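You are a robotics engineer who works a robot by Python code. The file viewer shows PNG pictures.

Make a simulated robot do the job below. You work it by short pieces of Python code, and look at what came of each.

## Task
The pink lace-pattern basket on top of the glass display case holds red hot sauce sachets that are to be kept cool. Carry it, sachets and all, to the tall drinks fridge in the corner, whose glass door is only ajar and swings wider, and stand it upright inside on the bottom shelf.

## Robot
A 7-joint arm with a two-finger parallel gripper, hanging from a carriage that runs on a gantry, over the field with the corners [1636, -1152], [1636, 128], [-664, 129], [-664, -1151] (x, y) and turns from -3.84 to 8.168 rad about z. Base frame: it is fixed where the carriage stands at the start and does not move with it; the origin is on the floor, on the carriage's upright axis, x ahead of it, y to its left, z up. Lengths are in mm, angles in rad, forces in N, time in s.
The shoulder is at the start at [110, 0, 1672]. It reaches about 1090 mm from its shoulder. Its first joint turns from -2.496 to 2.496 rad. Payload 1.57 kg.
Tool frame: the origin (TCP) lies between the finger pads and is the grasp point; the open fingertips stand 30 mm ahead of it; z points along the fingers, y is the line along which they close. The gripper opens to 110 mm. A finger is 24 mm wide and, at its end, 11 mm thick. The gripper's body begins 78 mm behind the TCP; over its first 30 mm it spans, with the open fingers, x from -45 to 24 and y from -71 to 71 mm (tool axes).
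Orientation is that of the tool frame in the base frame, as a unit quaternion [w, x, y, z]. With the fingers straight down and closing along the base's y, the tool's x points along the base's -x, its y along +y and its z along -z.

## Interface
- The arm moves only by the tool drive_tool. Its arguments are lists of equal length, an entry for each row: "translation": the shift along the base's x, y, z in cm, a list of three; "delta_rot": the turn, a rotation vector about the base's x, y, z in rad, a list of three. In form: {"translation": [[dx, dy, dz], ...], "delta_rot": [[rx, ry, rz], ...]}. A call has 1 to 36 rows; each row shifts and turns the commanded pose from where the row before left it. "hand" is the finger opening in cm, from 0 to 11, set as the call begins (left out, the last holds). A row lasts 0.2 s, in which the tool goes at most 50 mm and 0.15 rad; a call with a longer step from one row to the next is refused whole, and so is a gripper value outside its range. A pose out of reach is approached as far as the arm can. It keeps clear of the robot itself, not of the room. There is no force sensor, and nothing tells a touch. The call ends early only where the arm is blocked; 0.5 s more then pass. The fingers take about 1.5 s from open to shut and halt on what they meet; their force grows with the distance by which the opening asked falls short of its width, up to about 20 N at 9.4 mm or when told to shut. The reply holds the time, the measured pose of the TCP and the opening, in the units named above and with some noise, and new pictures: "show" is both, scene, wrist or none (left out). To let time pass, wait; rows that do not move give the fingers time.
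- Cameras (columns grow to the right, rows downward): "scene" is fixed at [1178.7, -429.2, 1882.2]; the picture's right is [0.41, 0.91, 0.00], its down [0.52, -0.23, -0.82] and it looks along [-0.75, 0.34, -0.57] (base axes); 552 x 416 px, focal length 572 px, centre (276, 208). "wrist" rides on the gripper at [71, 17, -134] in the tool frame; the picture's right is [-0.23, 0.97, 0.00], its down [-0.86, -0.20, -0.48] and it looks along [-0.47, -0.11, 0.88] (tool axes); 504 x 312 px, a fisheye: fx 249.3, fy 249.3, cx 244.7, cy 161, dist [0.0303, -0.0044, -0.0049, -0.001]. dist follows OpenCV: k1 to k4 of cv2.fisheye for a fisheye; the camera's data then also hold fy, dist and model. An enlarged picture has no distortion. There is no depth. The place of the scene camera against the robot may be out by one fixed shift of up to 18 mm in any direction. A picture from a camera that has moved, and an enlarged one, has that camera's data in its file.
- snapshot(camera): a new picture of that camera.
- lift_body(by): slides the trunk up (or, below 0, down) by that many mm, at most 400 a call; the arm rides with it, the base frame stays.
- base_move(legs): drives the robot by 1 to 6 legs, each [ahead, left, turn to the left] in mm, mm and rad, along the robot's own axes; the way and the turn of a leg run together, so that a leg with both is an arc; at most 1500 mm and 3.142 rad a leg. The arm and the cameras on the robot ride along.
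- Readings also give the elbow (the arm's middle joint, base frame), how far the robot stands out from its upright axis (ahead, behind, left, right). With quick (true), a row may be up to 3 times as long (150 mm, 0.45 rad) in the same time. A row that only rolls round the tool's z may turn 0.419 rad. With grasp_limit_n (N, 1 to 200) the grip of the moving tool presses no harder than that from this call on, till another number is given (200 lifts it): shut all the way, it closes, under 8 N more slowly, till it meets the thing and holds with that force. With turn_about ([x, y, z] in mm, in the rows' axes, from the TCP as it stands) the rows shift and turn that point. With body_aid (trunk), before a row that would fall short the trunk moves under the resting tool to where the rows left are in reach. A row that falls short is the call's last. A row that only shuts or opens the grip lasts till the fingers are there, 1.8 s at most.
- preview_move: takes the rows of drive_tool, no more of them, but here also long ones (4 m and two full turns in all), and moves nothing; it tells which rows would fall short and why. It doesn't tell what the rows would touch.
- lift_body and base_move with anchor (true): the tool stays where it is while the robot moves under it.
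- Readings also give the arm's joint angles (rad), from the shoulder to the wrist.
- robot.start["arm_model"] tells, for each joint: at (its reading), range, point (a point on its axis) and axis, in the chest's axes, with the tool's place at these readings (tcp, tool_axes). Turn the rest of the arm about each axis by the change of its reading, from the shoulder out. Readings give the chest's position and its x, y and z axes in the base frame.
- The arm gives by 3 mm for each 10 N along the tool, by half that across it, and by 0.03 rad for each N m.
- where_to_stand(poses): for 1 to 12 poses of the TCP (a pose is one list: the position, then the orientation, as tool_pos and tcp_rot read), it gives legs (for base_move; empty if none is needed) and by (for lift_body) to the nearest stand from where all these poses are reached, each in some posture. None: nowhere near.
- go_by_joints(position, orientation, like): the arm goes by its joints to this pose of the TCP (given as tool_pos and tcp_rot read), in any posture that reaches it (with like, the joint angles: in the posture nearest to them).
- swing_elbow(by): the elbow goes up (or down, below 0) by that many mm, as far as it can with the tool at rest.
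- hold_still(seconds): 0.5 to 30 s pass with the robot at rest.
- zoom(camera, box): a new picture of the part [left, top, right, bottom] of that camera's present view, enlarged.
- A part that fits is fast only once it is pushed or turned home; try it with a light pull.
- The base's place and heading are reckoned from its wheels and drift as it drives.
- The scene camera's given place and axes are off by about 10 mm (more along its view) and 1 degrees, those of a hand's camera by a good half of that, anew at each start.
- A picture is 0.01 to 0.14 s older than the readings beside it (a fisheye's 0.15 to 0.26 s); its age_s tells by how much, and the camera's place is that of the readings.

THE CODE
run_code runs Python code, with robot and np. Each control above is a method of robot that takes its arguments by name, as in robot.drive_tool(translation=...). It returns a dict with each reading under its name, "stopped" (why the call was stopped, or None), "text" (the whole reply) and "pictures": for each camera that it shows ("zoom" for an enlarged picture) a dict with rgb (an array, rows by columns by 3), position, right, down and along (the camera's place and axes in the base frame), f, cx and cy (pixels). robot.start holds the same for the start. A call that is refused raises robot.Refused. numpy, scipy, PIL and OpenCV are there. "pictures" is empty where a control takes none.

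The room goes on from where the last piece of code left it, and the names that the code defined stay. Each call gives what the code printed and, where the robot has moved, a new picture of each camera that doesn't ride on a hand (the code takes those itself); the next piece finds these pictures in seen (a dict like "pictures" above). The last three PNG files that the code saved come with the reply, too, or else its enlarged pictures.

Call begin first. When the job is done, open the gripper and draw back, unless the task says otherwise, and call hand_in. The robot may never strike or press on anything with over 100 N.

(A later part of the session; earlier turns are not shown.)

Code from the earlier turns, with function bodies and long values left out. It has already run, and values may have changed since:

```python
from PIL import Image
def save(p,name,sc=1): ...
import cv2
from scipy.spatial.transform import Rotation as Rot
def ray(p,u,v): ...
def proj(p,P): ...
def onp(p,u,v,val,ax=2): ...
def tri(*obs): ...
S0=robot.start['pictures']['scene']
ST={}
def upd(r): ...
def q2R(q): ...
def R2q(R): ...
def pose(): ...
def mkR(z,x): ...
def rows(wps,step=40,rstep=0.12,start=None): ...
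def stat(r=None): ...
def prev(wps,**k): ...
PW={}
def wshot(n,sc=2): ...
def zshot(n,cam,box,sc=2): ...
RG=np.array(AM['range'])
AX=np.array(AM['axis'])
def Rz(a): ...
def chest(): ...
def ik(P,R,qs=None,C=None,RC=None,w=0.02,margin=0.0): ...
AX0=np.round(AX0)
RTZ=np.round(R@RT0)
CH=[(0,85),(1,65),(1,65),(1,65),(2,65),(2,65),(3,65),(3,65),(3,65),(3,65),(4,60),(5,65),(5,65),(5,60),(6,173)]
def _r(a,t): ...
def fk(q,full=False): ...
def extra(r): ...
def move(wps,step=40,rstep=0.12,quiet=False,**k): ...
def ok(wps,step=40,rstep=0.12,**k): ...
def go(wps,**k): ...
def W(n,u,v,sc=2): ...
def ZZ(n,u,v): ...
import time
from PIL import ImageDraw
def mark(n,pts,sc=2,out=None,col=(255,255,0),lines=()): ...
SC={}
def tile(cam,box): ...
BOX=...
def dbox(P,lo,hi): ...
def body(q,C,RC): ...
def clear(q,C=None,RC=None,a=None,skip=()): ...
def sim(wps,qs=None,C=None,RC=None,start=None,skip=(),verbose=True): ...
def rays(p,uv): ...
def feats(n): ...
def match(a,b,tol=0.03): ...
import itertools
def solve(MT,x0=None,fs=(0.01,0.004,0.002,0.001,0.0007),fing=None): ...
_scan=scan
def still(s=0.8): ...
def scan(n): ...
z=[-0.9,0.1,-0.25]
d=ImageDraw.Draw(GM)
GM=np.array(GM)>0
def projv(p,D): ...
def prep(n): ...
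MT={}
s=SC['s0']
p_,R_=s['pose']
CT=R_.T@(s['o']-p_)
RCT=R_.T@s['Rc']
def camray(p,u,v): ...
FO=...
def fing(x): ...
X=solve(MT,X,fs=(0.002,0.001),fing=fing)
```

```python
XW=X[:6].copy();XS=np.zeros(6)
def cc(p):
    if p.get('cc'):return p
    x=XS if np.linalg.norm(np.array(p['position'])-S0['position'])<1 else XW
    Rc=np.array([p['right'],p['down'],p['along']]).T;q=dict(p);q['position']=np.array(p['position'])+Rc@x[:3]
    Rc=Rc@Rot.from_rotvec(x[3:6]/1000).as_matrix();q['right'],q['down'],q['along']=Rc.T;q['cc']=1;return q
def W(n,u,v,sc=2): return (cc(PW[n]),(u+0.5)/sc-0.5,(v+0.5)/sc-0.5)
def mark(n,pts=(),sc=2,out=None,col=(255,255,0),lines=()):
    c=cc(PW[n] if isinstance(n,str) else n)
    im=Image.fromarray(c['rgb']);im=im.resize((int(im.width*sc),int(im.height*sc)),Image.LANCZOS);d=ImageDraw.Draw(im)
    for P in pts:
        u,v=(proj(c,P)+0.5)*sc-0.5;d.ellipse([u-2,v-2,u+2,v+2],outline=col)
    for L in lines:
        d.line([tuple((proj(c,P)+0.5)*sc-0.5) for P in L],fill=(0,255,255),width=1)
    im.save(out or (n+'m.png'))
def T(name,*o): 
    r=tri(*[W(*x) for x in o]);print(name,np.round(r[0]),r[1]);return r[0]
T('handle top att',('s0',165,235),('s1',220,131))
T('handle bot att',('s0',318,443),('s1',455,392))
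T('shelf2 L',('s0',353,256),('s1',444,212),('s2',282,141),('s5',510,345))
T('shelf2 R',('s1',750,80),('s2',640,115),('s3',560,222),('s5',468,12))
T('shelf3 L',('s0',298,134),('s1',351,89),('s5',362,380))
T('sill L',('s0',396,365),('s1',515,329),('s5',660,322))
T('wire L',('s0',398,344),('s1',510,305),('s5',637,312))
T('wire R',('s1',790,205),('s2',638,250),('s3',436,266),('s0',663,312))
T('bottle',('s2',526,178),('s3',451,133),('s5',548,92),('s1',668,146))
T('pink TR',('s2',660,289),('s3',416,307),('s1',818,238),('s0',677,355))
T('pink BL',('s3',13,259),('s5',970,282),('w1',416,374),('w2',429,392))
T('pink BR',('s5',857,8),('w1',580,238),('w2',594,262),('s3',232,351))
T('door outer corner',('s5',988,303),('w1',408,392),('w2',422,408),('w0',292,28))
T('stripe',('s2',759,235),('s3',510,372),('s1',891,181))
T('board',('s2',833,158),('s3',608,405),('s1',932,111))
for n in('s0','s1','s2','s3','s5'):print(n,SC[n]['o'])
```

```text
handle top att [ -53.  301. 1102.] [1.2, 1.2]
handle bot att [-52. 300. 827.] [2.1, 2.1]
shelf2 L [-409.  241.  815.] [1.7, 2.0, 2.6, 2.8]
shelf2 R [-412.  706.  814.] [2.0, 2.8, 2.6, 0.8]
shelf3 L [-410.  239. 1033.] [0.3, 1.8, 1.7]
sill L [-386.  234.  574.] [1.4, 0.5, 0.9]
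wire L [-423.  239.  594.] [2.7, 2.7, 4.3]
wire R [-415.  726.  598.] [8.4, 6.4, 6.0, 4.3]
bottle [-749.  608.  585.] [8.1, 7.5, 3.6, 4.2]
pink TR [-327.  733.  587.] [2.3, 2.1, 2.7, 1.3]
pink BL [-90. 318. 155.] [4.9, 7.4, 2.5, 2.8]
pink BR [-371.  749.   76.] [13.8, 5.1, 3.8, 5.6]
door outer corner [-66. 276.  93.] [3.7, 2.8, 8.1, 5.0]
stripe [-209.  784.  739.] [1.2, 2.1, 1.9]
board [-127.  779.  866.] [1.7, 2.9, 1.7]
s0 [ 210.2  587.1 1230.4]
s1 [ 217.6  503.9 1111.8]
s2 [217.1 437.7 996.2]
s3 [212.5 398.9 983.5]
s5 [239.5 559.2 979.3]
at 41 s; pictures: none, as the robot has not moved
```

```python
HINGE=np.array([-355.,762]);DOORA=np.radians(30);DL=575
BOX['fridge']=([-1000,170,0],[-385,780,2100]);BOX['wall']=([-2000,770,0],[3000,1500,3000])
def un(a): return np.array([np.sin(a),-np.cos(a),0]),np.array([np.cos(a),np.sin(a),0])
def doorpose(a,r,n0,z,tilt=0.3):
    u,n=un(a);P=np.r_[HINGE,z]+u*r+n*n0
    return P,mkR(-u*np.cos(tilt)+np.array([0,0,-np.sin(tilt)]),[0,0,1])
G=np.linalg.norm(AX,axis=1)
def marg(q): return float(np.min(np.minimum(q-RG[:,0],RG[:,1]-q)*G))
def fkj(q):
    R=np.eye(3);p=np.array([110.,0,85]);Rs=[_r(AX0[j],q[j]) for j in range(7)];A=[];Pp=[]
    for j,L in CH:
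        A.append(R@AX0[j]);Pp.append(p);R=R@Rs[j];p=p-R[:,2]*L
    A=np.array(A);Pp=np.array(Pp);V=np.cross(A,p-Pp);J=np.zeros((6,7))
    for k,(j,L) in enumerate(CH): J[:3,j]+=V[k];J[3:,j]+=300*A[k]
    return p,R@RTZ,J
def ikf(P,R,q,C,RC,it=40,m=0.0):
    Pl=RC.T@(np.array(P,float)-C);Rl=RC.T@R;q=np.array(q,float);lo=RG[:,0]+m/G;hi=RG[:,1]-m/G;q=np.clip(q,lo,hi)
    for i in range(it):
        p,Rq,J=fkj(q);e=np.r_[Pl-p,300*cv2.Rodrigues(Rl@Rq.T)[0].ravel()]
        if np.linalg.norm(e)<0.3:break
        Jn=J/G;act=np.ones(7)
        for k in range(3):
            Ja=Jn*act;dq=Ja.T@np.linalg.solve(Ja@Ja.T+(100+0.05*e@e)*np.eye(6),e)/G
            bad=((q<=lo)&(dq<0))|((q>=hi)&(dq>0))
            if not bad.any():break
            act[bad]=0
        q=np.clip(q+dq,lo,hi)
    return q,float(np.linalg.norm(e))
rng=np.random.default_rng(0)
def bestik(P,R,C,RC,n=12,m=0.15,pos4=None):
    out=[]
    for i in range(n):
        q=rng.uniform(RG[:,0],RG[:,1])*0.7;q[2]*=0.3
        d=RC.T@(np.array(P)-R[:,2]*250-C)-[110,0,0];q[0]=np.clip(-np.arctan2(d[1],d[0]),-2.3,2.3)
        if pos4: q[3]=abs(q[3])
        q,e=ikf(P,R,q,C,RC,m=m)
        if e<1 and (not pos4 or q[3]>0): out.append(q)
    return out
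def track(poses,q,C,RC,m=0.1):
    Q=[];E=0
    for P,R in poses:
        q,e=ikf(P,R,q,C,RC,m=m);Q.append(q);E=max(E,e)
        if e>3:break
    return np.array(Q),E
t0=time.time();res=[]
for zz in (960,1200):
  poses=[doorpose(DOORA,700,0,zz)]+[doorpose(np.radians(a),560,0,zz) for a in range(30,76,9)]+[doorpose(np.radians(75),680,0,zz)]
  for bx in (0,200,400):
    for by in (-500,-300,-100,100):
      for cz in (1300,1460,1620):
        C=np.array([bx,by,cz*1.]);RC=Rz(np.pi/2)
        for q in bestik(*poses[0],C,RC,n=4):
            Q,E=track(poses,q,C,RC)
            if E<3:
                cl=min(min(clear(x,C,RC,skip=('door',)).values()) for x in Q)
                res.append((zz,bx,by,cz,round(cl),round(min(marg(x) for x in Q),2),Q[0],Q[-1]))
print(time.time()-t0)
for r in res: print(r)
```

```text
10.973886728286743
(960, 400, -100, 1460, -81, 0.1, array([-2.059, -0.076,  0.042,  0.5  , -1.192, -0.543, -1.761]), array([-0.492,  0.235,  0.468,  0.033, -1.235,  0.568, -2.009]))
(960, 400, -100, 1460, -68, 0.1, array([-1.627, -0.074, -0.341,  0.47 ,  1.296,  0.317,  1.319]), array([-0.492,  0.235,  0.468,  0.033,  1.907, -0.568,  1.133]))
(960, 400, -100, 1460, -68, 0.1, array([-1.676, -0.071, -0.303,  0.474,  1.373,  0.34 ,  1.306]), array([-0.492,  0.235,  0.468,  0.033,  1.907, -0.568,  1.133]))
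(960, 400, 100, 1460, 32, 0.1, array([-2.31 ,  0.045, -0.169,  0.385, -1.624, -0.606, -1.608]), array([-0.215, -0.075,  0.577,  0.36 , -0.6  ,  0.387, -1.747]))
(960, 400, 100, 1460, 32, 0.1, array([-2.307,  0.045, -0.171,  0.385, -1.628, -0.605, -1.608]), array([-0.215, -0.075,  0.577,  0.36 , -0.6  ,  0.387, -1.747]))
(960, 400, 100, 1460, 12, 0.1, array([-2.026,  0.03 , -0.356,  0.356,  1.163,  0.53 ,  1.6  ]), array([-0.215, -0.075,  0.577,  0.36 ,  2.541, -0.387,  1.395]))
(960, 400, 100, 1620, 50, 0.31, array([-1.796,  0.109, -0.283,  0.113, -1.805, -0.552, -0.884]), array([-2.034, -0.315,  0.235,  0.209, -2.157, -0.373,  0.294]))
(960, 400, 100, 1620, 98, 0.1, array([-2.255,  0.116, -0.107,  0.171, -1.365, -0.57 , -0.969]), array([-2.258, -0.341,  0.147,  0.233, -2.007, -0.392,  0.17 ]))
(960, 400, 100, 1620, 98, 0.1, array([-2.311,  0.116, -0.083,  0.176, -1.307, -0.574, -0.973]), array([-2.259, -0.341,  0.146,  0.233, -2.007, -0.392,  0.17 ]))
at 41 s; pictures: none, as the robot has not moved
```

```python
t0=time.time();res=[]
for zz,tilt in ((960,0.3),(1180,0.3),(720,0.3)):
  poses=[doorpose(DOORA,680,0,zz,tilt)]+[doorpose(np.radians(a),560,0,zz,tilt) for a in range(30,76,9)]+[doorpose(np.radians(75),660,0,zz,tilt)]
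  for sx in (100,300,500,700):
    for sy in (-400,-200,0,200):
      for cz in (1400,1520,1640):
        h=np.pi/2+0.3*(sx-300)/300
        RC=Rz(h);C=np.array([sx,sy,cz*1.])-RC[:,0]*110
        for q in bestik(*poses[0],C,RC,n=3):
            Q,E=track(poses,q,C,RC)
            if E<3:
                cl=min(min(clear(x,C,RC,skip=('door',)).values()) for x in Q)
                if cl>30: res.append((zz,sx,sy,cz,round(cl),round(min(marg(x) for x in Q),2),Q[0],Q[-1]))
        if time.time()-t0>100:break
print(time.time()-t0)
for r in res: print(r)
```

```text
14.592540740966797
at 41 s; pictures: none, as the robot has not moved
```

```python
def bestik(P,R,C,RC,n=12,m=0.15,pos4=None,q1=None):
    out=[]
    for i in range(n):
        q=rng.uniform(RG[:,0],RG[:,1])*0.7;q[2]*=0.3
        if q1 is not None:q[0]=q1+rng.normal()*0.3
        if pos4: q[3]=abs(q[3])+0.1
        q,e=ikf(P,R,q,C,RC,m=m)
        if e<1 and (not pos4 or q[3]>0): out.append(q)
    return out
t0=time.time();res=[]
for zz,tilt in ((960,0.3),(1180,0.3)):
  poses=[doorpose(DOORA,680,0,zz,tilt)]+[doorpose(np.radians(a),560,0,zz,tilt) for a in range(30,76,9)]+[doorpose(np.radians(75),660,0,zz,tilt)]
  for sx in (50,200,350):
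    for sy in (-200,0,200):
      for cz in (1280,1400,1520,1640):
        h=np.pi/2
        RC=Rz(h);C=np.array([sx,sy,cz*1.])-RC[:,0]*110
        for q in bestik(*poses[0],C,RC,n=5,pos4=True,q1=0):
            Q,E=track(poses,q,C,RC)
            if E<3:
                cl=min(min(clear(x,C,RC,skip=('door',)).values()) for x in Q)
                if cl>0: res.append((zz,sx,sy,cz,round(cl),round(min(marg(x) for x in Q),2),Q[0],Q[-1]))
print(time.time()-t0)
for r in res: print(r)
```

```text
14.220400094985962
(960, 350, 200, 1640, 28, 0.36, array([-1.338,  0.021, -0.372,  0.085, -2.31 , -0.523, -0.794]), array([-2.037, -0.263,  0.196,  0.109, -2.325, -0.432,  0.493]))
at 41 s; pictures: none, as the robot has not moved
```

```python
def doorpose(a,r,n0,z,tilt=0.3,up=-1):
    u,n=un(a);P=np.r_[HINGE,z]+u*r+n*n0
    return P,mkR(-u*np.cos(tilt)+np.array([0,0,-np.sin(tilt)]),[0,0,up])
t0=time.time();res=[]
for zz,tilt in ((1000,0.3),(1180,0.3)):
  poses=[doorpose(DOORA,680,0,zz,tilt)]+[doorpose(np.radians(a),560,0,zz,tilt) for a in range(30,76,9)]+[doorpose(np.radians(75),660,0,zz,tilt)]
  for sx in (50,200,350):
    for sy in (-200,0,200):
      for cz in (1400,1520,1640):
        h=np.pi/2
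        RC=Rz(h);C=np.array([sx,sy,cz*1.])-RC[:,0]*110
        for q in bestik(*poses[0],C,RC,n=4,pos4=True,q1=0):
            Q,E=track(poses,q,C,RC)
            if E<3:
                cl=min(min(clear(x,C,RC,skip=('door',)).values()) for x in Q)
                if cl>0: res.append((zz,sx,sy,cz,round(cl),round(min(marg(x) for x in Q),2),Q[0],Q[-1]))
print(time.time()-t0)
for r in res: print(r)
```

```text
6.503047227859497
(1000, 200, 200, 1640, 24, 0.13, array([-0.802, -0.298, -0.4  ,  0.28 , -0.228,  0.355, -0.462]), array([-2.326, -0.264, -0.041, -0.009,  0.963,  0.603,  0.643]))
(1000, 200, 200, 1640, 31, 0.13, array([-0.649, -0.321, -0.366,  0.292, -0.378,  0.344, -0.352]), array([-2.326, -0.264, -0.041, -0.009,  0.963,  0.603,  0.643]))
(1000, 350, 200, 1520, 3, 0.18, array([-2.146, -0.009, -0.31 ,  0.394, -1.889, -0.537,  1.607]), array([-0.24 , -0.047,  0.54 ,  0.305, -0.662,  0.44 ,  1.331]))
(1000, 350, 200, 1640, 1, 0.18, array([ 0.199, -0.358, -0.22 ,  0.255, -1.036,  0.378, -0.192]), array([-0.189,  0.043,  0.343,  0.171, -1.087,  0.516,  1.012]))
(1000, 350, 200, 1640, 2, 0.29, array([-1.283, -0.049, -0.428,  0.168,  0.621,  0.469, -0.947]), array([-1.91 , -0.322,  0.282,  0.195,  0.893,  0.385,  0.411]))
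at 41 s; pictures: none, as the robot has not moved
```

```python
poses=[doorpose(DOORA,680,0,1000)]+[doorpose(np.radians(a),560,0,1000) for a in range(30,76,9)]+[doorpose(np.radians(75),660,0,1000)]
RC=Rz(np.pi/2);C=np.array([200,-110,1520.])
for P,R in poses:
    o=bestik(P,R,C,RC,n=10,m=0.05,q1=0);print(P,R[:,2],len(o))
    for q in o[:2]:print('   ',q,{k:round(v) for k,v in clear(q,C,RC).items()})
```

```text
[ -15.     173.103 1000.   ] [-0.478  0.827 -0.296] 2
    [-1.673 -0.262 -0.603  0.55   0.56   0.161 -1.194] {'wall': 616, 'counter': 241, 'case': 56, 'basket': 96, 'fridge': 352, 'door': 161}
    [-1.816 -0.252 -0.534  0.554 -2.262 -0.221  1.747] {'wall': 616, 'counter': 241, 'case': 40, 'basket': 86, 'fridge': 352, 'door': 161}
[ -75.     277.026 1000.   ] [-0.478  0.827 -0.296] 7
    [-0.891 -0.211 -0.427  0.539 -0.062 -0.04  -0.624] {'wall': 512, 'counter': 189, 'case': 143, 'basket': 183, 'fridge': 280, 'door': 41}
    [-0.941 -0.207 -0.385  0.541 -0.703 -0.048  0.096] {'wall': 512, 'counter': 189, 'case': 138, 'basket': 179, 'fridge': 280, 'door': 41}
[  -2.581  326.798 1000.   ] [-0.601  0.742 -0.296] 8
    [-0.235 -0.222  0.024  0.561  0.948 -0.17  -0.971] {'wall': 449, 'counter': 272, 'case': 168, 'basket': 218, 'fridge': 368, 'door': 52}
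    [-0.253 -0.222  0.04   0.561  0.927 -0.161 -0.921] {'wall': 449, 'counter': 272, 'case': 161, 'basket': 213, 'fridge': 368, 'door': 52}
[  61.161  387.287 1000.   ] [-0.71   0.639 -0.296] 6
    [-0.337 -0.181  0.582  0.477 -0.087  0.06   1.044] {'wall': 373, 'counter': 360, 'case': 23, 'basket': 97, 'fridge': 447, 'door': 122}
    [-0.212 -0.161  0.501  0.486 -0.861  0.098  1.659] {'wall': 373, 'counter': 360, 'case': 42, 'basket': 126, 'fridge': 446, 'door': 122}
[ 114.656  457.002 1000.   ] [-0.801  0.52  -0.296] 6
    [-0.496 -0.117  0.603  0.331 -0.234  0.237  1.258] {'wall': 288, 'counter': 449, 'case': 26, 'basket': 107, 'fridge': 514, 'door': 210}
    [-0.491 -0.116  0.602  0.332 -0.244  0.238  1.263] {'wall': 288, 'counter': 448, 'case': 26, 'basket': 108, 'fridge': 514, 'door': 210}
[ 156.585  534.227 1000.   ] [-0.873  0.389 -0.296] 10
    [ 0.45   0.132  0.055  0.282 -1.774  0.544  1.505] {'wall': 195, 'counter': 535, 'case': 145, 'basket': 228, 'fridge': 554, 'door': 299}
    [ 1.659  0.242 -0.547 -0.082  0.543 -0.395 -2.073] {'wall': 195, 'counter': 535, 'case': 65, 'basket': 121, 'fridge': 554, 'door': 299}
[ 185.918  617.061 1000.   ] [-0.923  0.247 -0.296] 0
[ 282.511  591.179 1000.   ] [-0.923  0.247 -0.296] 0
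at 41 s; pictures: none, as the robot has not moved
```

```python
def doorpose(a,r,n0,z,tilt=0.3,up=-1,yaw=None):
    u,n=un(a);P=np.r_[HINGE,z]+u*r+n*n0
    if yaw is not None:u=un(yaw)[0]
    return P,mkR(-u*np.cos(tilt)+np.array([0,0,-np.sin(tilt)]),[0,0,up])
ys=lambda a:np.radians(38+(a-30)*0.55)
t0=time.time();res=[]
for zz,tilt,up in ((1220,0.3,1),(1220,0.3,-1),(720,0.3,1),(720,0.3,-1)):
  poses=[doorpose(DOORA,670,0,zz,tilt,up,ys(30))]+[doorpose(np.radians(a),570,0,zz,tilt,up,ys(a)) for a in range(30,76,9)]+[doorpose(np.radians(75),650,0,zz,tilt,up,ys(75))]
  for sx in (150,300,450,600):
    for sy in (-250,-100,50,200):
      for cz in ((1400,1520,1640) if zz>1000 else (1200,1320,1440)):
        RC=Rz(np.pi/2);C=np.array([sx,sy,cz*1.])-RC[:,0]*110
        for q in bestik(*poses[0],C,RC,n=3,q1=-0.3):
            Q,E=track(poses,q,C,RC)
            if E<3:
                cl=min(min(clear(x,C,RC,skip=('door',)).values()) for x in Q)
                if cl>40: res.append((zz,up,sx,sy,cz,round(cl),round(min(marg(x) for x in Q),2),Q[0],Q[-1]))
print(time.time()-t0)
for r in res: print(r)
```

```text
16.471590518951416
(720, 1, 150, 200, 1320, 55, 0.1, array([-1.812, -0.233, -0.538,  0.349, -2.712, -0.406, -0.844]), array([-1.765, -0.37 ,  0.204,  0.169, -2.264, -0.467,  0.496]))
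(720, 1, 300, 200, 1440, 50, 0.29, array([-1.248, -0.045, -0.318,  0.102, -2.568, -0.463, -0.678]), array([-2.017, -0.193,  0.129,  0.026, -2.267, -0.458,  0.538]))
(720, 1, 300, 200, 1440, 73, 0.46, array([ 0.227, -0.264, -0.091,  0.183,  2.17 , -0.401, -0.135]), array([ 0.103,  0.161,  0.223, -0.012,  1.741, -0.527,  0.534]))
(720, -1, 150, 200, 1320, 120, 0.15, array([ 1.038, -0.369,  0.546,  0.371, -0.721,  0.475,  0.413]), array([ 0.6  ,  0.144,  0.227,  0.174, -1.61 ,  0.631,  1.048]))
(720, -1, 300, 50, 1320, 61, 0.31, array([-0.346, -0.312, -0.473,  0.418, -1.563,  0.225,  0.458]), array([ 0.145,  0.18 ,  0.199,  0.124, -1.485,  0.496,  1.107]))
at 41 s; pictures: none, as the robot has not moved
```

```python
def jsim(qa,qb,C,RC,skip=(),n=25,C2=None,h=None):
    mn={};ps=[]
    for s in np.linspace(0,1,n):
        q=np.array(qa)*(1-s)+np.array(qb)*s
        Ci=C if C2 is None else C*(1-s)+np.array(C2)*s
        Ri=RC if h is None else Rz(h*s)@RC
        p,R=fk(q);ps.append(Ri@p+Ci)
        for k,v in clear(q,Ci,Ri,skip=skip).items(): mn[k]=min(mn.get(k,1e9),round(v))
    return mn,np.array(ps)
for zz in (720,740):
 poses=[doorpose(DOORA,670,0,zz,0.3,1,ys(30))]+[doorpose(np.radians(a),570,0,zz,0.3,1,ys(a)) for a in range(30,76,9)]+[doorpose(np.radians(75),650,0,zz,0.3,1,ys(75))]
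 for bx,h in ((190,0),(130,0),(200,0.6),(150,0.6),(230,1.0)):
  for cz in (1400,1460):
    RC=Rz(h);C=np.array([bx,120,cz*1.])
    q,e=ikf(*poses[0],[0.227-1.57+h,-0.264,-0.091,0.183,2.17,-0.401,-0.135],C,RC,m=0.1)
    Q,E=track(poses,q,C,RC)
    print(zz,bx,h,cz,round(E,1),round(min(min(clear(x,C,RC,skip=('door',)).values()) for x in Q)),round(min(marg(x) for x in Q),2),Q[0],Q[-1])
```

```text
720 190 0 1400 0.2 57 0.37 [-1.521 -0.296 -0.212  0.304  1.984 -0.303  0.15 ] [-1.402  0.208  0.188 -0.002  1.633 -0.508  0.675]
720 190 0 1460 52.0 91 0.58 [-1.344 -0.225 -0.116  0.19   2.111 -0.36  -0.034] [-1.376  0.118  0.083  0.127  1.573 -0.439  0.901]
720 130 0 1400 22.3 80 0.35 [-1.588 -0.302 -0.145  0.332  2.107 -0.299  0.253] [-0.942  0.22   0.049  0.031  1.241 -0.521  0.744]
720 130 0 1460 69.1 119 0.54 [-1.429 -0.234 -0.069  0.222  2.204 -0.359  0.088] [-0.995  0.312 -0.015 -0.162  1.302 -0.403  0.312]
720 200 0.6 1400 0.3 53 0.31 [-0.874 -0.317 -0.158  0.281  2.093 -0.347  0.036] [-1.115  0.077  0.317  0.087  2.08  -0.509  0.828]
720 200 0.6 1460 11.4 91 0.56 [-0.713 -0.233 -0.071  0.152  2.179 -0.411 -0.146] [-0.548  0.209  0.034 -0.052  1.472 -0.447  0.431]
720 150 0.6 1400 0.3 72 0.29 [-0.931 -0.323 -0.111  0.302  2.193 -0.344  0.116] [-0.866  0.183  0.289 -0.011  1.708 -0.567  0.612]
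720 150 0.6 1460 32.3 116 0.53 [-0.785 -0.243 -0.039  0.182  2.254 -0.409 -0.041] [-0.434  0.212  0.036 -0.037  1.342 -0.473  0.482]
720 230 1.0 1400 0.1 52 0.29 [-0.448 -0.323 -0.132  0.262  2.142 -0.371 -0.029] [-0.782  0.026  0.34   0.12   2.227 -0.493  0.853]
720 230 1.0 1460 9.9 92 0.52 [-0.285 -0.228 -0.048  0.12   2.2   -0.442 -0.222] [ 0.105  0.158  0.047  0.036  1.243 -0.509  0.579]
740 190 0 1400 0.2 52 0.31 [-1.57  -0.316 -0.252  0.334  1.909 -0.293  0.207] [-1.563  0.145  0.257  0.077  1.836 -0.505  0.879]
740 190 0 1460 26.1 78 0.5 [-1.407 -0.252 -0.145  0.234  2.082 -0.337  0.035] [-1.181  0.277  0.01  -0.117  1.499 -0.42   0.378]
740 130 0 1400 0.3 72 0.29 [-1.635 -0.322 -0.179  0.362  2.044 -0.286  0.308] [-1.04   0.248  0.095 -0.008  1.33  -0.521  0.681]
740 130 0 1460 53.4 104 0.48 [-1.483 -0.259 -0.09   0.263  2.183 -0.336  0.148] [-1.119  0.243  0.036 -0.044  1.38  -0.466  0.557]
740 200 0.6 1400 0.3 46 0.24 [-0.916 -0.34  -0.193  0.313  2.034 -0.335  0.088] [-1.108  0.045  0.334  0.14   2.134 -0.489  0.946]
740 200 0.6 1460 2.1 77 0.46 [-0.773 -0.266 -0.098  0.203  2.164 -0.384 -0.074] [-0.339  0.196  0.043 -0.003  1.279 -0.493  0.555]
740 150 0.6 1400 0.2 62 0.22 [-0.971 -0.345 -0.141  0.334  2.144 -0.33   0.163] [-1.165  0.114  0.383  0.02   2.068 -0.57   0.752]
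740 150 0.6 1460 26.7 100 0.4 [-0.836 -0.273 -0.06   0.228  2.246 -0.384  0.019] [-0.272  0.149  0.059  0.098  1.22  -0.546  0.763]
740 230 1.0 1400 0.0 43 0.22 [-0.488 -0.347 -0.164  0.295  2.093 -0.357  0.02 ] [-0.767 -0.001  0.36   0.165  2.271 -0.473  0.947]
740 230 1.0 1460 0.2 78 0.43 [-0.348 -0.266 -0.075  0.179  2.196 -0.412 -0.141] [-0.485  0.154  0.242 -0.012  1.763 -0.538  0.525]
at 41 s; pictures: none, as the robot has not moved
```

```python
C,RC=chest();qn=np.array(ST['joint angles'])
print(jsim(qn,qn,C,RC,C2=[160,120,C[2]])[0])
C2=np.array([160,120,1400.])
print(jsim(qn,qn,np.array([160,120,C[2]]),RC,C2=C2)[0])
Pv,Rv=np.array([60,150,700.]),mkR([-0.6,0.7,-0.25],[0,0,1])
qv,e=ikf(Pv,Rv,[-1.6,-0.3,-0.18,0.33,2.04,-0.286,0.308],C2,RC,m=0.1);print(qv,e,clear(qv,C2,RC))
mn,ps=jsim(qn,qv,C2,RC);print(mn);print(ps[::3])
```

```text
{'wall': 130, 'counter': 504, 'case': 133, 'basket': 196, 'fridge': 470, 'door': 260}
{'wall': 130, 'counter': 636, 'case': 133, 'basket': 196, 'fridge': 602, 'door': 306}
[-1.561 -0.283 -0.022  0.284  2.313 -0.361  0.197] 0.014544389542709908 {'wall': 595.0, 'counter': 312.1595789813088, 'case': 145.98153775225586, 'basket': 194.0292222143919, 'fridge': 452.9974285160923, 'door': 232.74516415574453}
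{'wall': 122, 'counter': 273, 'case': 133, 'basket': 194, 'fridge': 395, 'door': 69}
[[259.991 599.207 858.647]
 [178.943 614.699 816.3  ]
 [108.851 602.895 776.322]
 [ 53.599 564.926 738.943]
 [ 15.982 503.672 706.661]
 [ -2.111 424.095 683.345]
 [  0.047 333.14  672.932]
 [ 21.623 239.012 678.203]
 [ 60.005 150.004 700.008]]
at 41 s; pictures: none, as the robot has not moved
```

```python
def body(q,C,RC):
    p,R,pts=fk(q,True);pts=pts@RC.T+C;p=RC@p+C;R=RC@R
    S=[(x,55) for x in pts[:11]]+[(x,48) for x in pts[11:15]]
    for l,r in [((-10,0,-130),45),((-10,50,-93),30),((-10,-50,-93),30),((65,15,-135),30)]+([((0,60,20),15),((0,-60,20),15)] if FING else []): S.append((p+R@np.array(l,float),r))
    return np.array([s[0] for s in S]),np.array([s[1] for s in S])
FING=True
qa=np.array([-1.0,0.02,-0.1,0.14,2.0,-0.45,0.0])
for a,b in((qn,qa),(qa,qv)):
    mn,ps=jsim(a,b,C2,RC);print(mn);print(ps[::6])
```

```text
{'wall': 57, 'counter': 466, 'case': 133, 'basket': 196, 'fridge': 459, 'door': 274}
[[259.991 599.207 858.647]
 [198.891 646.218 835.927]
 [160.487 662.683 821.41 ]
 [144.792 647.358 811.497]
 [148.735 601.85  806.995]]
{'wall': 115, 'counter': 235, 'case': 146, 'basket': 194, 'fridge': 354, 'door': 28}
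[[148.735 601.85  806.995]
 [ 90.522 504.709 757.626]
 [ 54.315 391.247 722.003]
 [ 43.853 269.917 702.498]
 [ 60.005 150.004 700.008]]
at 41 s; pictures: none, as the robot has not moved
```

```python
for Pa,za in (([200,330,690],[-0.75,0.5,-0.35]),([220,380,680],[-0.8,0.4,-0.45]),([180,280,640],[-0.7,0.5,-0.5])):
    qa,e=ikf(Pa,mkR(za,[0,0,1]),(qn+2*qv)/3,C2,RC,m=0.1);print(qa,e)
    for a,b in((qn,qa),(qa,qv)):
        mn,ps=jsim(a,b,C2,RC);print(mn);print(ps[::6].round().tolist())
```

```text
[-1.33  -0.142  0.251  0.306  1.986 -0.412  0.911] 0.16199078076167364
{'wall': 89, 'counter': 414, 'case': 24, 'basket': 196, 'fridge': 521, 'door': 196}
[[260.0, 599.0, 859.0], [240.0, 625.0, 768.0], [245.0, 562.0, 684.0], [242.0, 452.0, 654.0], [200.0, 330.0, 690.0]]
{'wall': 365, 'counter': 247, 'case': 24, 'basket': 194, 'fridge': 374, 'door': 107}
[[200.0, 330.0, 690.0], [147.0, 291.0, 692.0], [107.0, 248.0, 695.0], [78.0, 201.0, 698.0], [60.0, 150.0, 700.0]]
[-1.433 -0.087  0.275  0.288  1.874 -0.421  1.033] 0.2997898179991646
{'wall': 85, 'counter': 452, 'case': 29, 'basket': 196, 'fridge': 547, 'door': 230}
[[260.0, 599.0, 859.0], [242.0, 629.0, 773.0], [250.0, 579.0, 692.0], [253.0, 486.0, 658.0], [220.0, 380.0, 680.0]]
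{'wall': 313, 'counter': 247, 'case': 29, 'basket': 194, 'fridge': 374, 'door': 102}
[[220.0, 380.0, 680.0], [154.0, 322.0, 680.0], [106.0, 265.0, 686.0], [76.0, 208.0, 693.0], [60.0, 150.0, 700.0]]
[-1.391 -0.181  0.205  0.319  1.874 -0.34   0.899] 0.0031568153965209783
{'wall': 96, 'counter': 382, 'case': 48, 'basket': 196, 'fridge': 501, 'door': 177}
[[260.0, 599.0, 859.0], [219.0, 618.0, 749.0], [207.0, 542.0, 649.0], [204.0, 414.0, 607.0], [180.0, 280.0, 640.0]]
{'wall': 416, 'counter': 247, 'case': 48, 'basket': 194, 'fridge': 374, 'door': 121}
[[180.0, 280.0, 640.0], [133.0, 246.0, 654.0], [97.0, 214.0, 670.0], [73.0, 182.0, 686.0], [60.0, 150.0, 700.0]]
at 41 s; pictures: none, as the robot has not moved
```

```python
for qa in ([-1.2,-0.15,0.1,0.22,2.1,-0.4,0.3],[-1.0,-0.2,0.1,0.2,2.0,-0.4,0.0],[-1.0,-0.15,0.05,0.15,1.9,-0.35,0.0],[-0.8,-0.15,0.1,0.2,1.9,-0.35,0.0]):
    print(qa)
    for a,b in((qn,qa),(qa,qv)):
        mn,ps=jsim(a,b,C2,RC);print(mn);print(ps[::6].round().tolist())
```

```text
[-1.2, -0.15, 0.1, 0.22, 2.1, -0.4, 0.3]
{'wall': 102, 'counter': 360, 'case': 107, 'basket': 196, 'fridge': 468, 'door': 143}
[[260.0, 599.0, 859.0], [200.0, 618.0, 777.0], [170.0, 561.0, 694.0], [158.0, 444.0, 641.0], [155.0, 304.0, 643.0]]
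{'wall': 398, 'counter': 247, 'case': 109, 'basket': 194, 'fridge': 374, 'door': 92}
[[155.0, 304.0, 643.0], [115.0, 270.0, 656.0], [86.0, 231.0, 670.0], [67.0, 191.0, 685.0], [60.0, 150.0, 700.0]]
[-1.0, -0.2, 0.1, 0.2, 2.0, -0.4, 0.0]
{'wall': 123, 'counter': 295, 'case': 130, 'basket': 196, 'fridge': 420, 'door': 113}
[[260.0, 599.0, 859.0], [204.0, 594.0, 760.0], [166.0, 510.0, 662.0], [134.0, 361.0, 601.0], [104.0, 189.0, 606.0]]
{'wall': 513, 'counter': 247, 'case': 146, 'basket': 194, 'fridge': 374, 'door': 121}
[[104.0, 189.0, 606.0], [85.0, 186.0, 629.0], [70.0, 178.0, 653.0], [62.0, 165.0, 677.0], [60.0, 150.0, 700.0]]
[-1.0, -0.15, 0.05, 0.15, 1.9, -0.35, 0.0]
{'wall': 122, 'counter': 286, 'case': 133, 'basket': 196, 'fridge': 411, 'door': 96}
[[260.0, 599.0, 859.0], [198.0, 597.0, 759.0], [153.0, 526.0, 658.0], [119.0, 390.0, 580.0], [95.0, 215.0, 551.0]]
{'wall': 487, 'counter': 243, 'case': 146, 'basket': 194, 'fridge': 369, 'door': 104}
[[95.0, 215.0, 551.0], [74.0, 204.0, 584.0], [61.0, 188.0, 620.0], [56.0, 169.0, 659.0], [60.0, 150.0, 700.0]]
[-0.8, -0.15, 0.1, 0.2, 1.9, -0.35, 0.0]
{'wall': 111, 'counter': 402, 'case': 109, 'basket': 196, 'fridge': 518, 'door': 192}
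[[260.0, 599.0, 859.0], [246.0, 609.0, 758.0], [245.0, 545.0, 655.0], [232.0, 420.0, 583.0], [200.0, 272.0, 568.0]]
{'wall': 436, 'counter': 247, 'case': 146, 'basket': 194, 'fridge': 374, 'door': 96}
[[200.0, 272.0, 568.0], [142.0, 261.0, 599.0], [97.0, 233.0, 633.0], [69.0, 194.0, 667.0], [60.0, 150.0, 700.0]]
at 41 s; pictures: none, as the robot has not moved
```

```python
def goj(q):
    C,RC=chest();p,R=fk(np.array(q));P=RC@p+C;R=RC@R
    mn,ps=jsim(ST['joint angles'],q,C,RC);print('jsim',mn)
    r=upd(robot.go_by_joints(position=P.tolist(),orientation=R2q(R),like=[float(x) for x in q]));extra(r);stat();return r
def base(legs,**k):
    r=upd(robot.base_move(legs=[[float(x) for x in l] for l in legs],**k));extra(r);stat();return r
def lift(by,**k):
    r=upd(robot.lift_body(by=float(by),**k));extra(r);stat();return r
base([[162,118,0]]);lift(1400-ST['chest position'][2])
goj([-1.0,-0.2,0.1,0.2,2.0,-0.4,0.0]);wshot('v0');
```

```text
t 42.6 pos [263.  597.6 920.2] z [-0.957  0.113 -0.267] x [-0.157 -0.976  0.153] open 109.7 
  q [-0.73, 0.401, -0.145, -0.141, 0.986, -0.515, -0.791] elb [516.9, 443.7, 1173.6] base [158.4, 117.5, -0.0] chest [161.4, 118.4, 1462.7] stopped None
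t 44.0 pos [261.2 596.3 858.3] z [-0.958  0.11  -0.265] x [-0.156 -0.975  0.157] open 109.7 
  q [-0.724, 0.398, -0.147, -0.14, 0.984, -0.517, -0.785] elb [513.6, 441.6, 1110.1] base [158.4, 117.6, -0.0] chest [160.4, 118.6, 1400.7] stopped None
jsim {'wall': 126, 'counter': 295, 'case': 130, 'basket': 194, 'fridge': 420, 'door': 113}
t 49.3 pos [104.4 187.6 606.2] z [-0.511  0.752 -0.416] x [-0.446  0.182  0.876] open 109.7 
  q [-0.878, -0.199, 0.122, 0.206, 1.904, -0.417, 0.021] elb [209.1, -61.7, 931.4] base [158.4, 117.6, -0.0] chest [161.0, 118.6, 1400.0] stopped None
at 49 s; pictures: scene, v0.png
```

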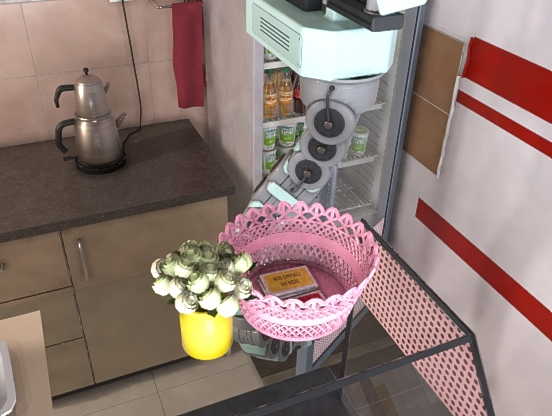

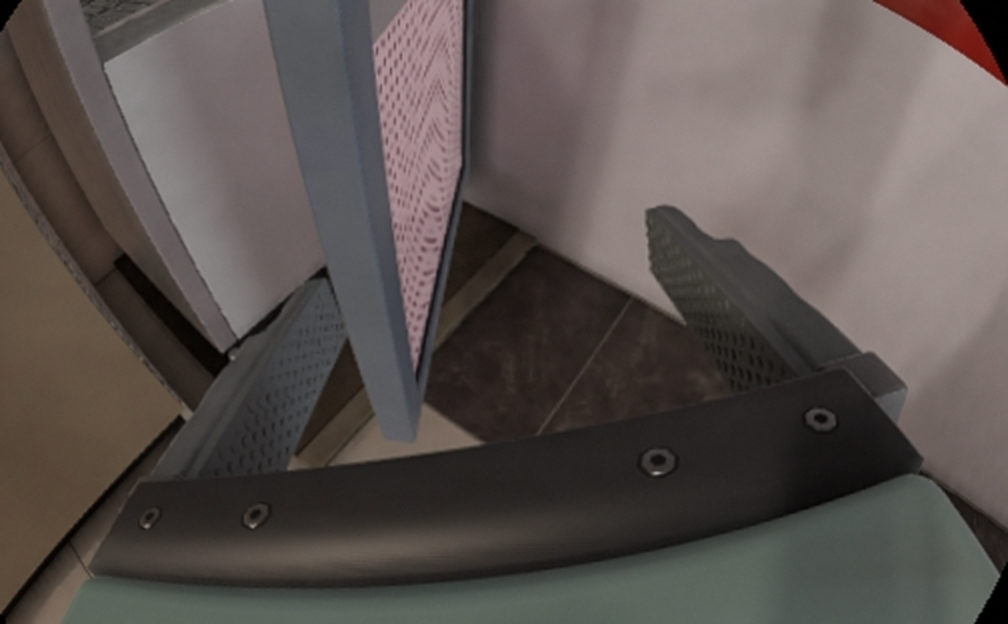

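```python
scan('v0')
wp=[doorpose(DOORA,690,0,720,0.3,1,ys(30))]
print(wp[0][0]);sim(wp);go(wp);scan('v1');
```

```text
[-10.    164.442 720.   ]
sim: maxerr 0 q [-0.88  -0.329  0.077  0.336  1.814 -0.416  0.379] {'wall': 518, 'counter': 176, 'case': 161, 'basket': 212, 'fridge': 302, 'door': 84}
  >> ["joints allow a turn about the tool's z of: [3.316, -3.316]"]
t 51.6 pos [-10.2 165.6 720.5] z [-0.586  0.752 -0.303] x [-0.182  0.242  0.953] open 109.7 
  q [-0.976, -0.333, 0.042, 0.344, 1.826, -0.396, 0.4] elb [130.0, -127.5, 1002.0] base [158.4, 117.5, -0.0] chest [161.0, 118.7, 1399.5] stopped None
  err [-0.2  1.2  0.5] [-0.009 -0.001 -0.003]
at 52 s; pictures: scene, v0.png, v1.png
```

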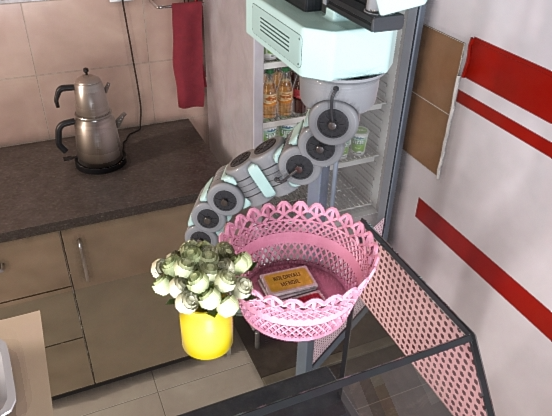

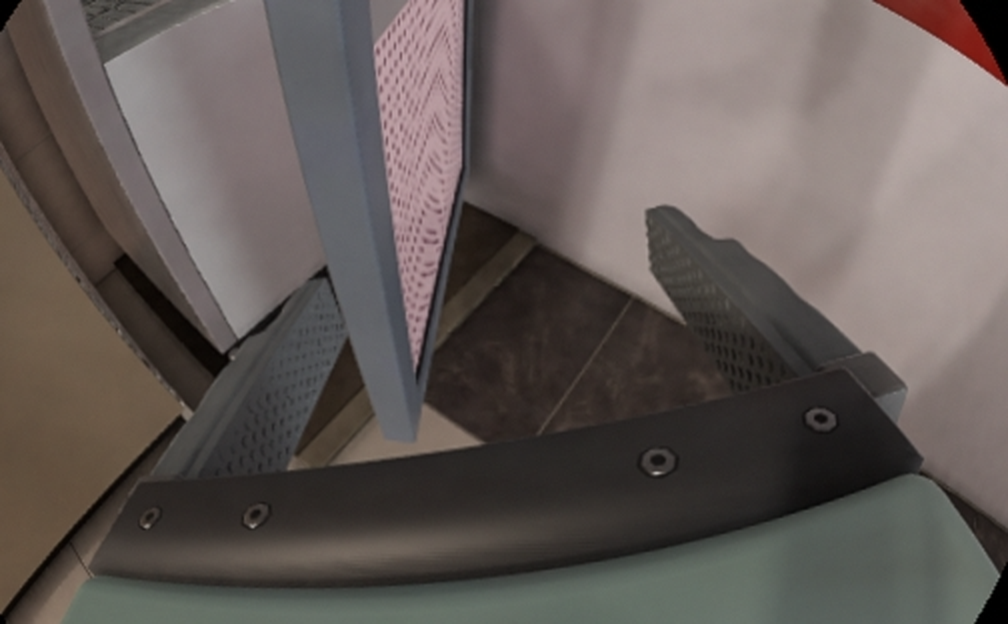

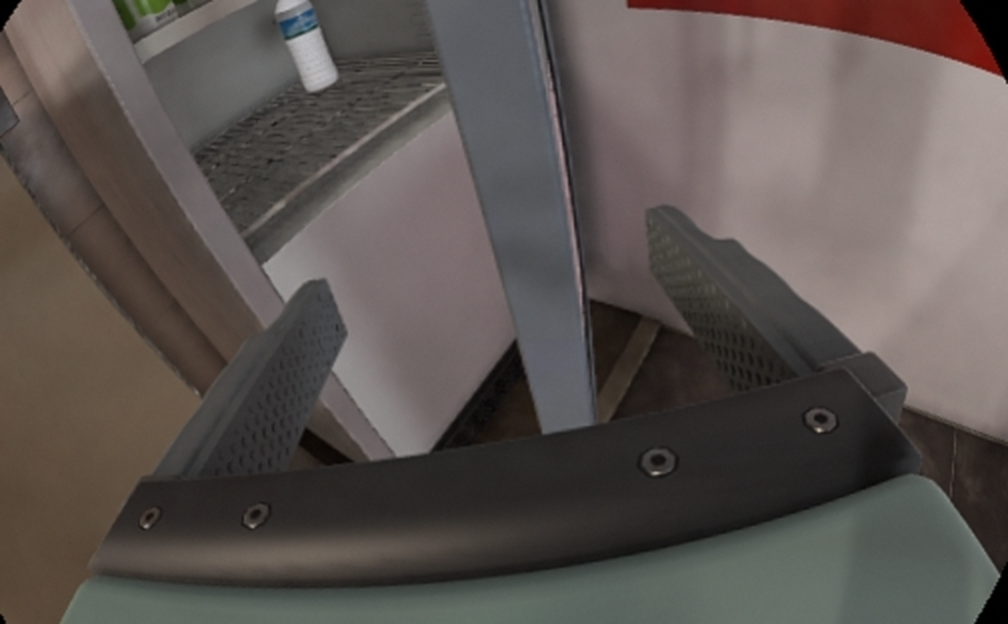

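```python
def vline(*obs):
    A=[];b=[]
    for o in obs:
        p,d=ray(*W(*o));n=np.array([-d[1],d[0]]);n/=np.linalg.norm(n);A.append(n);b.append(n@p[:2])
    A=np.array(A);b=np.array(b);x=np.linalg.lstsq(A,b,rcond=None)[0];return x,np.round(A@x-b,1)
ei=vline(('v0',266,5),('v0',330,270),('v0',384,436),('v1',427,3),('v1',490,240),('v1',541,430));print(ei)
eo=vline(('v0',338,5),('v0',378,220),('v0',415,440),('v1',522,3),('v1',565,230),('v1',593,420));print(eo)
print(np.linalg.norm(eo[0]-ei[0]),np.degrees(np.arctan2(*(eo[0]-ei[0])[::-1])))
print('hinge side outer',vline(('v0',473,20),('v0',467,170),('s3',500,314),('s3',900,207),('s1',843,250),('s1',800,20),('s0',715,100)))
T('bottle',('s2',526,178),('s3',451,133),('s5',548,92),('s1',668,146),('v1',322,88))
T('sill L',('s0',396,365),('s1',515,329),('s5',660,322),('v0',105,65),('v1',262,265))
T('door bottom outer',('v0',415,441),('s5',988,303),('w1',408,392),('w2',422,408),('w0',292,28))
zshot('z1','wrist',[190,0,330,140],1.6);
```

```text
(array([-89.53 , 257.695]), array([-0.8, -0.1,  1. ,  1.4, -0.4, -1.1]))
(array([-53.661, 279.558]), array([-2.8,  3.4, -0.3, -1.7, -0.6,  2. ]))
42.00663586477468 31.36268591031205
hinge side outer (array([-338.217,  771.591]), array([  1.7,  -2.6,   9.8, -11.7,   8.8,  -5.3,  -0.7]))
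bottle [-717.  604.  599.] [6.4, 10.0, 5.8, 1.3, 2.0]
sill L [-386.  234.  572.] [2.2, 0.7, 1.0, 2.6, 1.7]
door bottom outer [-61. 281. 108.] [4.0, 3.8, 3.4, 8.8, 4.0]
at 52 s; pictures: z1.png
```

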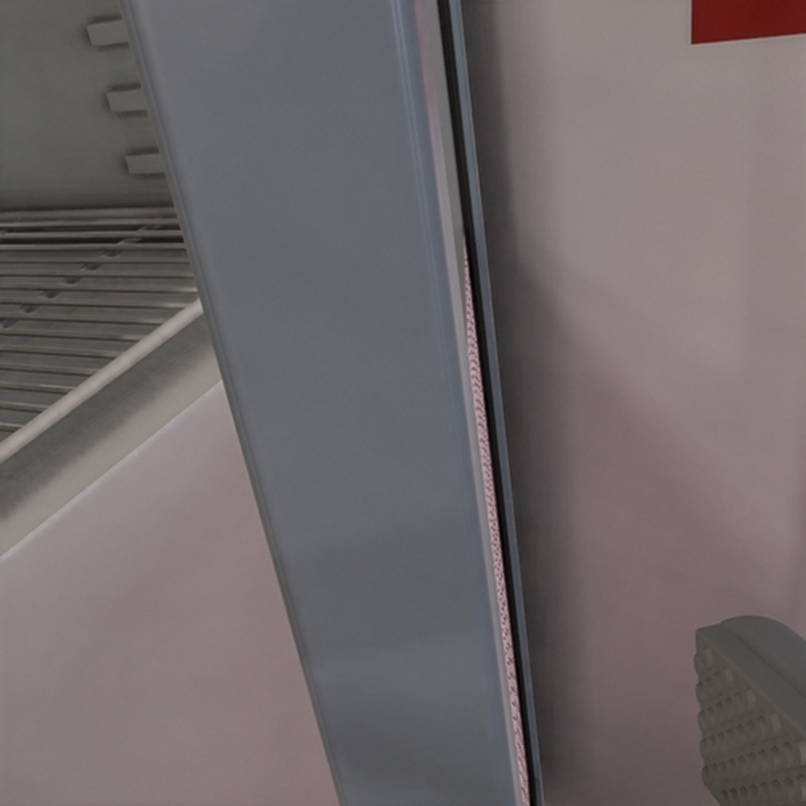

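```python
HINGE=np.array([-350.,765]);N0=-7;RD=566
wp=[doorpose(DOORA,640,N0,720,0.3,1,ys(30)),doorpose(DOORA,RD,N0,720,0.3,1,ys(30))]
arc=[doorpose(np.radians(a),RD,N0,720,0.3,1,ys(a)) for a in range(33,73,3)]
sim(wp+arc,skip=('door',));print(ok(wp+arc))
go(wp,step=15);still(0.5);wshot('d0');
```

```text
sim: maxerr 0 q [-0.949  0.1   -0.044  0.168  1.2   -0.477  0.989] {'wall': 110, 'counter': 136, 'case': 148, 'basket': 211, 'fridge': 238}
True
  >> ["joints allow a turn about the tool's z of: [3.316, -3.491]"]
t 54.7 pos [-72.6 271.5 720.7] z [-0.587  0.754 -0.293] x [-0.182  0.229  0.956] open 109.7 
  q [-1.014, -0.302, -0.171, 0.34, 1.421, -0.36, 0.466] elb [72.3, -49.7, 988.7] base [158.4, 117.5, -0.0] chest [161.0, 118.6, 1400.3] stopped None
  err [0.5 0.2 0.7] [ 0.004 -0.    -0.001]
at 55 s; pictures: scene, d0.png
```

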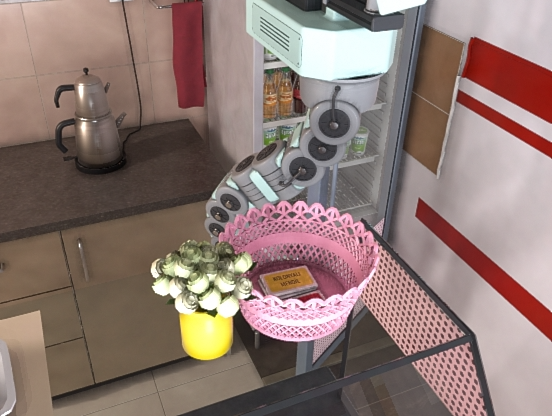

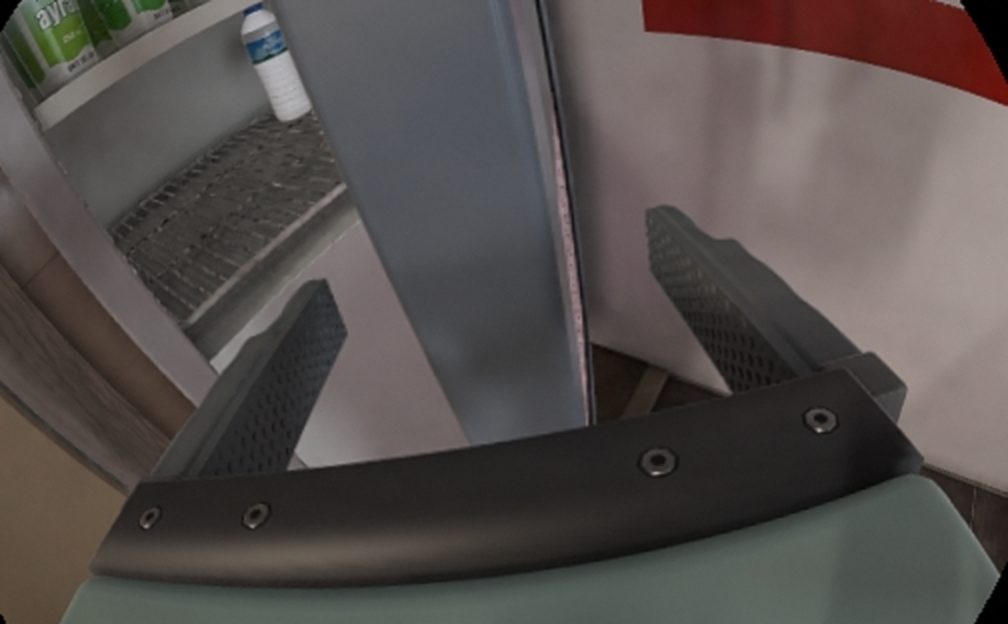

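```python
def hand(cm,n=6,**k):
    r=upd(robot.drive_tool(translation=[[0,0,0]]*n,delta_rot=[[0,0,0]]*n,hand=cm,**k));extra(r);print('opening',ST['opening']);return r
hand(6.6);still(0.5);wshot('d1')
arc=[doorpose(np.radians(a),RD,N0,720,0.3,1,ys(a)) for a in (31,32,33,35,37,39,41,43,44,45)]
go(arc,step=10);still(0.5);wshot('d2');
```

```text
>> ["joints allow a turn about the tool's z of: [3.316, -3.491]"]
opening 66.4
  >> ["joints allow a turn about the tool's z of: [2.094, -3.84]"]
t 61.3 pos [ 45.5 359.9 718.3] z [-0.687  0.664 -0.296] x [-0.212  0.206  0.955] open 66.4 
  q [-1.063, -0.211, -0.058, 0.382, 1.372, -0.393, 0.951] elb [184.9, 16.2, 935.1] base [158.4, 117.6, -0.0] chest [161.4, 118.6, 1400.1] stopped None
  err [ 0.2  0.1 -1.7] [-0.001  0.    -0.005]
at 62 s; pictures: scene, d1.png, d2.png
```

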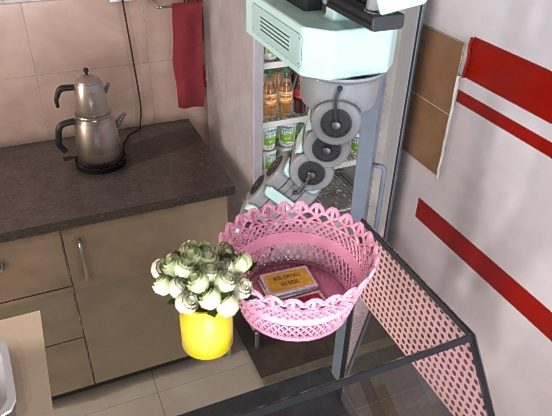

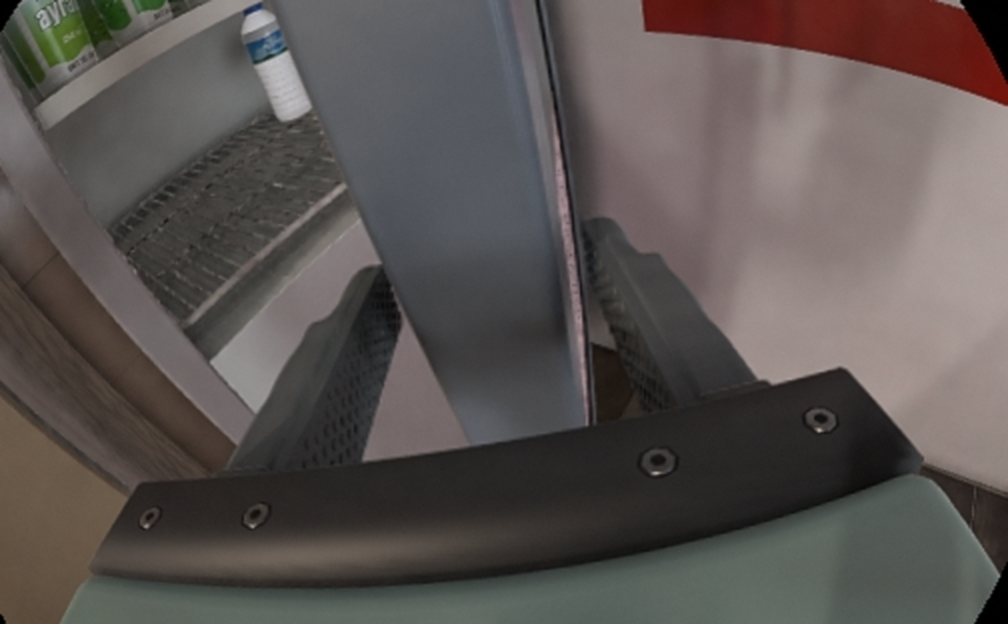

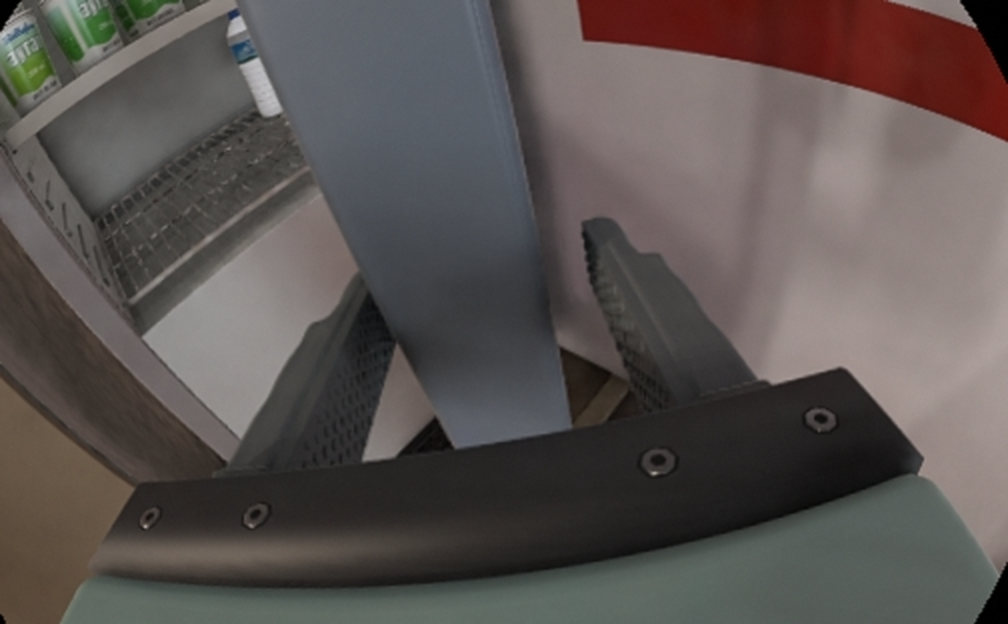

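```python
arc=[doorpose(np.radians(a),RD,N0,720,0.3,1,ys(a)) for a in (45.5,46.5,48,50,52,54,56,58,60,62,64,66,68,70,71,72,72.5,73)]
sim(arc,skip=('door',))
go(arc,step=11);still(0.5);wshot('d3');
```

```text
sim: maxerr 0 q [-1.056  0.122 -0.004  0.142  1.311 -0.468  0.956] {'wall': 100, 'counter': 286, 'case': 147, 'basket': 211, 'fridge': 364}
  >> ["joints allow a turn about the tool's z of: [1.92, -3.84]"]
t 68.2 pos [190.3 593.6 722.9] z [-0.841  0.452 -0.297] x [-0.262  0.139  0.955] open 66.4 
  q [-1.066, 0.122, 0.003, 0.147, 1.321, -0.471, 0.965] elb [372.8, 301.4, 937.0] base [158.4, 117.6, -0.0] chest [161.3, 118.5, 1400.3] stopped None
  err [1.1 0.8 2.9] [ 0.    -0.002  0.002]
at 69 s; pictures: scene, d3.png
```

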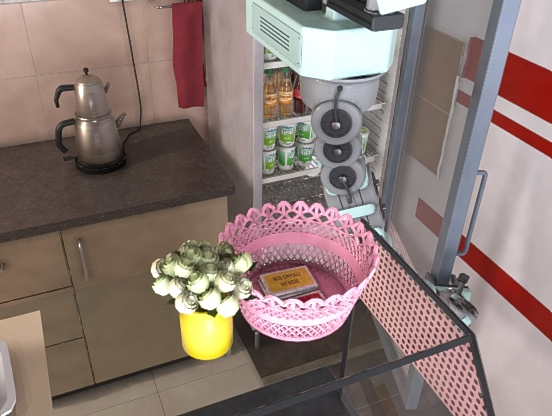

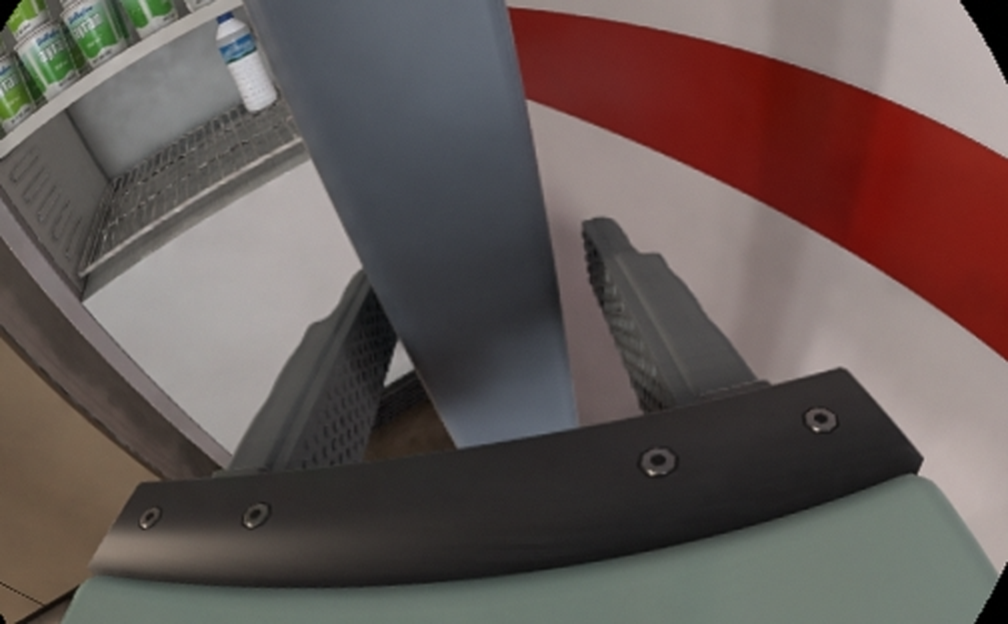

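```python
hand(11);still(2);wshot('d4')
DOORA=np.radians(72)
wp=[doorpose(np.radians(72.3),655,N0,720,0.3,1,ys(73))]
sim(wp,skip=('door',));go(wp,step=20);still(0.5);wshot('d5');
```

```text
>> ["joints allow a turn about the tool's z of: [1.92, -3.84]"]
opening 109.9
sim: maxerr 0 q [-0.965  0.144  0.058  0.119  1.321 -0.524  0.876] {'wall': 113, 'counter': 552, 'case': 143, 'basket': 210, 'fridge': 543}
  >> ["joints allow a turn about the tool's z of: [2.618, -3.84]"]
t 74.3 pos [272.3 558.9 718.9] z [-0.842  0.451 -0.296] x [-0.262  0.138  0.955] open 109.9 
  q [-0.972, 0.145, 0.063, 0.117, 1.328, -0.524, 0.871] elb [430.8, 291.0, 943.6] base [158.4, 117.5, -0.0] chest [161.3, 118.6, 1400.3] stopped None
  err [ 0.4 -0.3 -1.1] [ 0.002 -0.002  0.004]
at 75 s; pictures: scene, d4.png, d5.png
```

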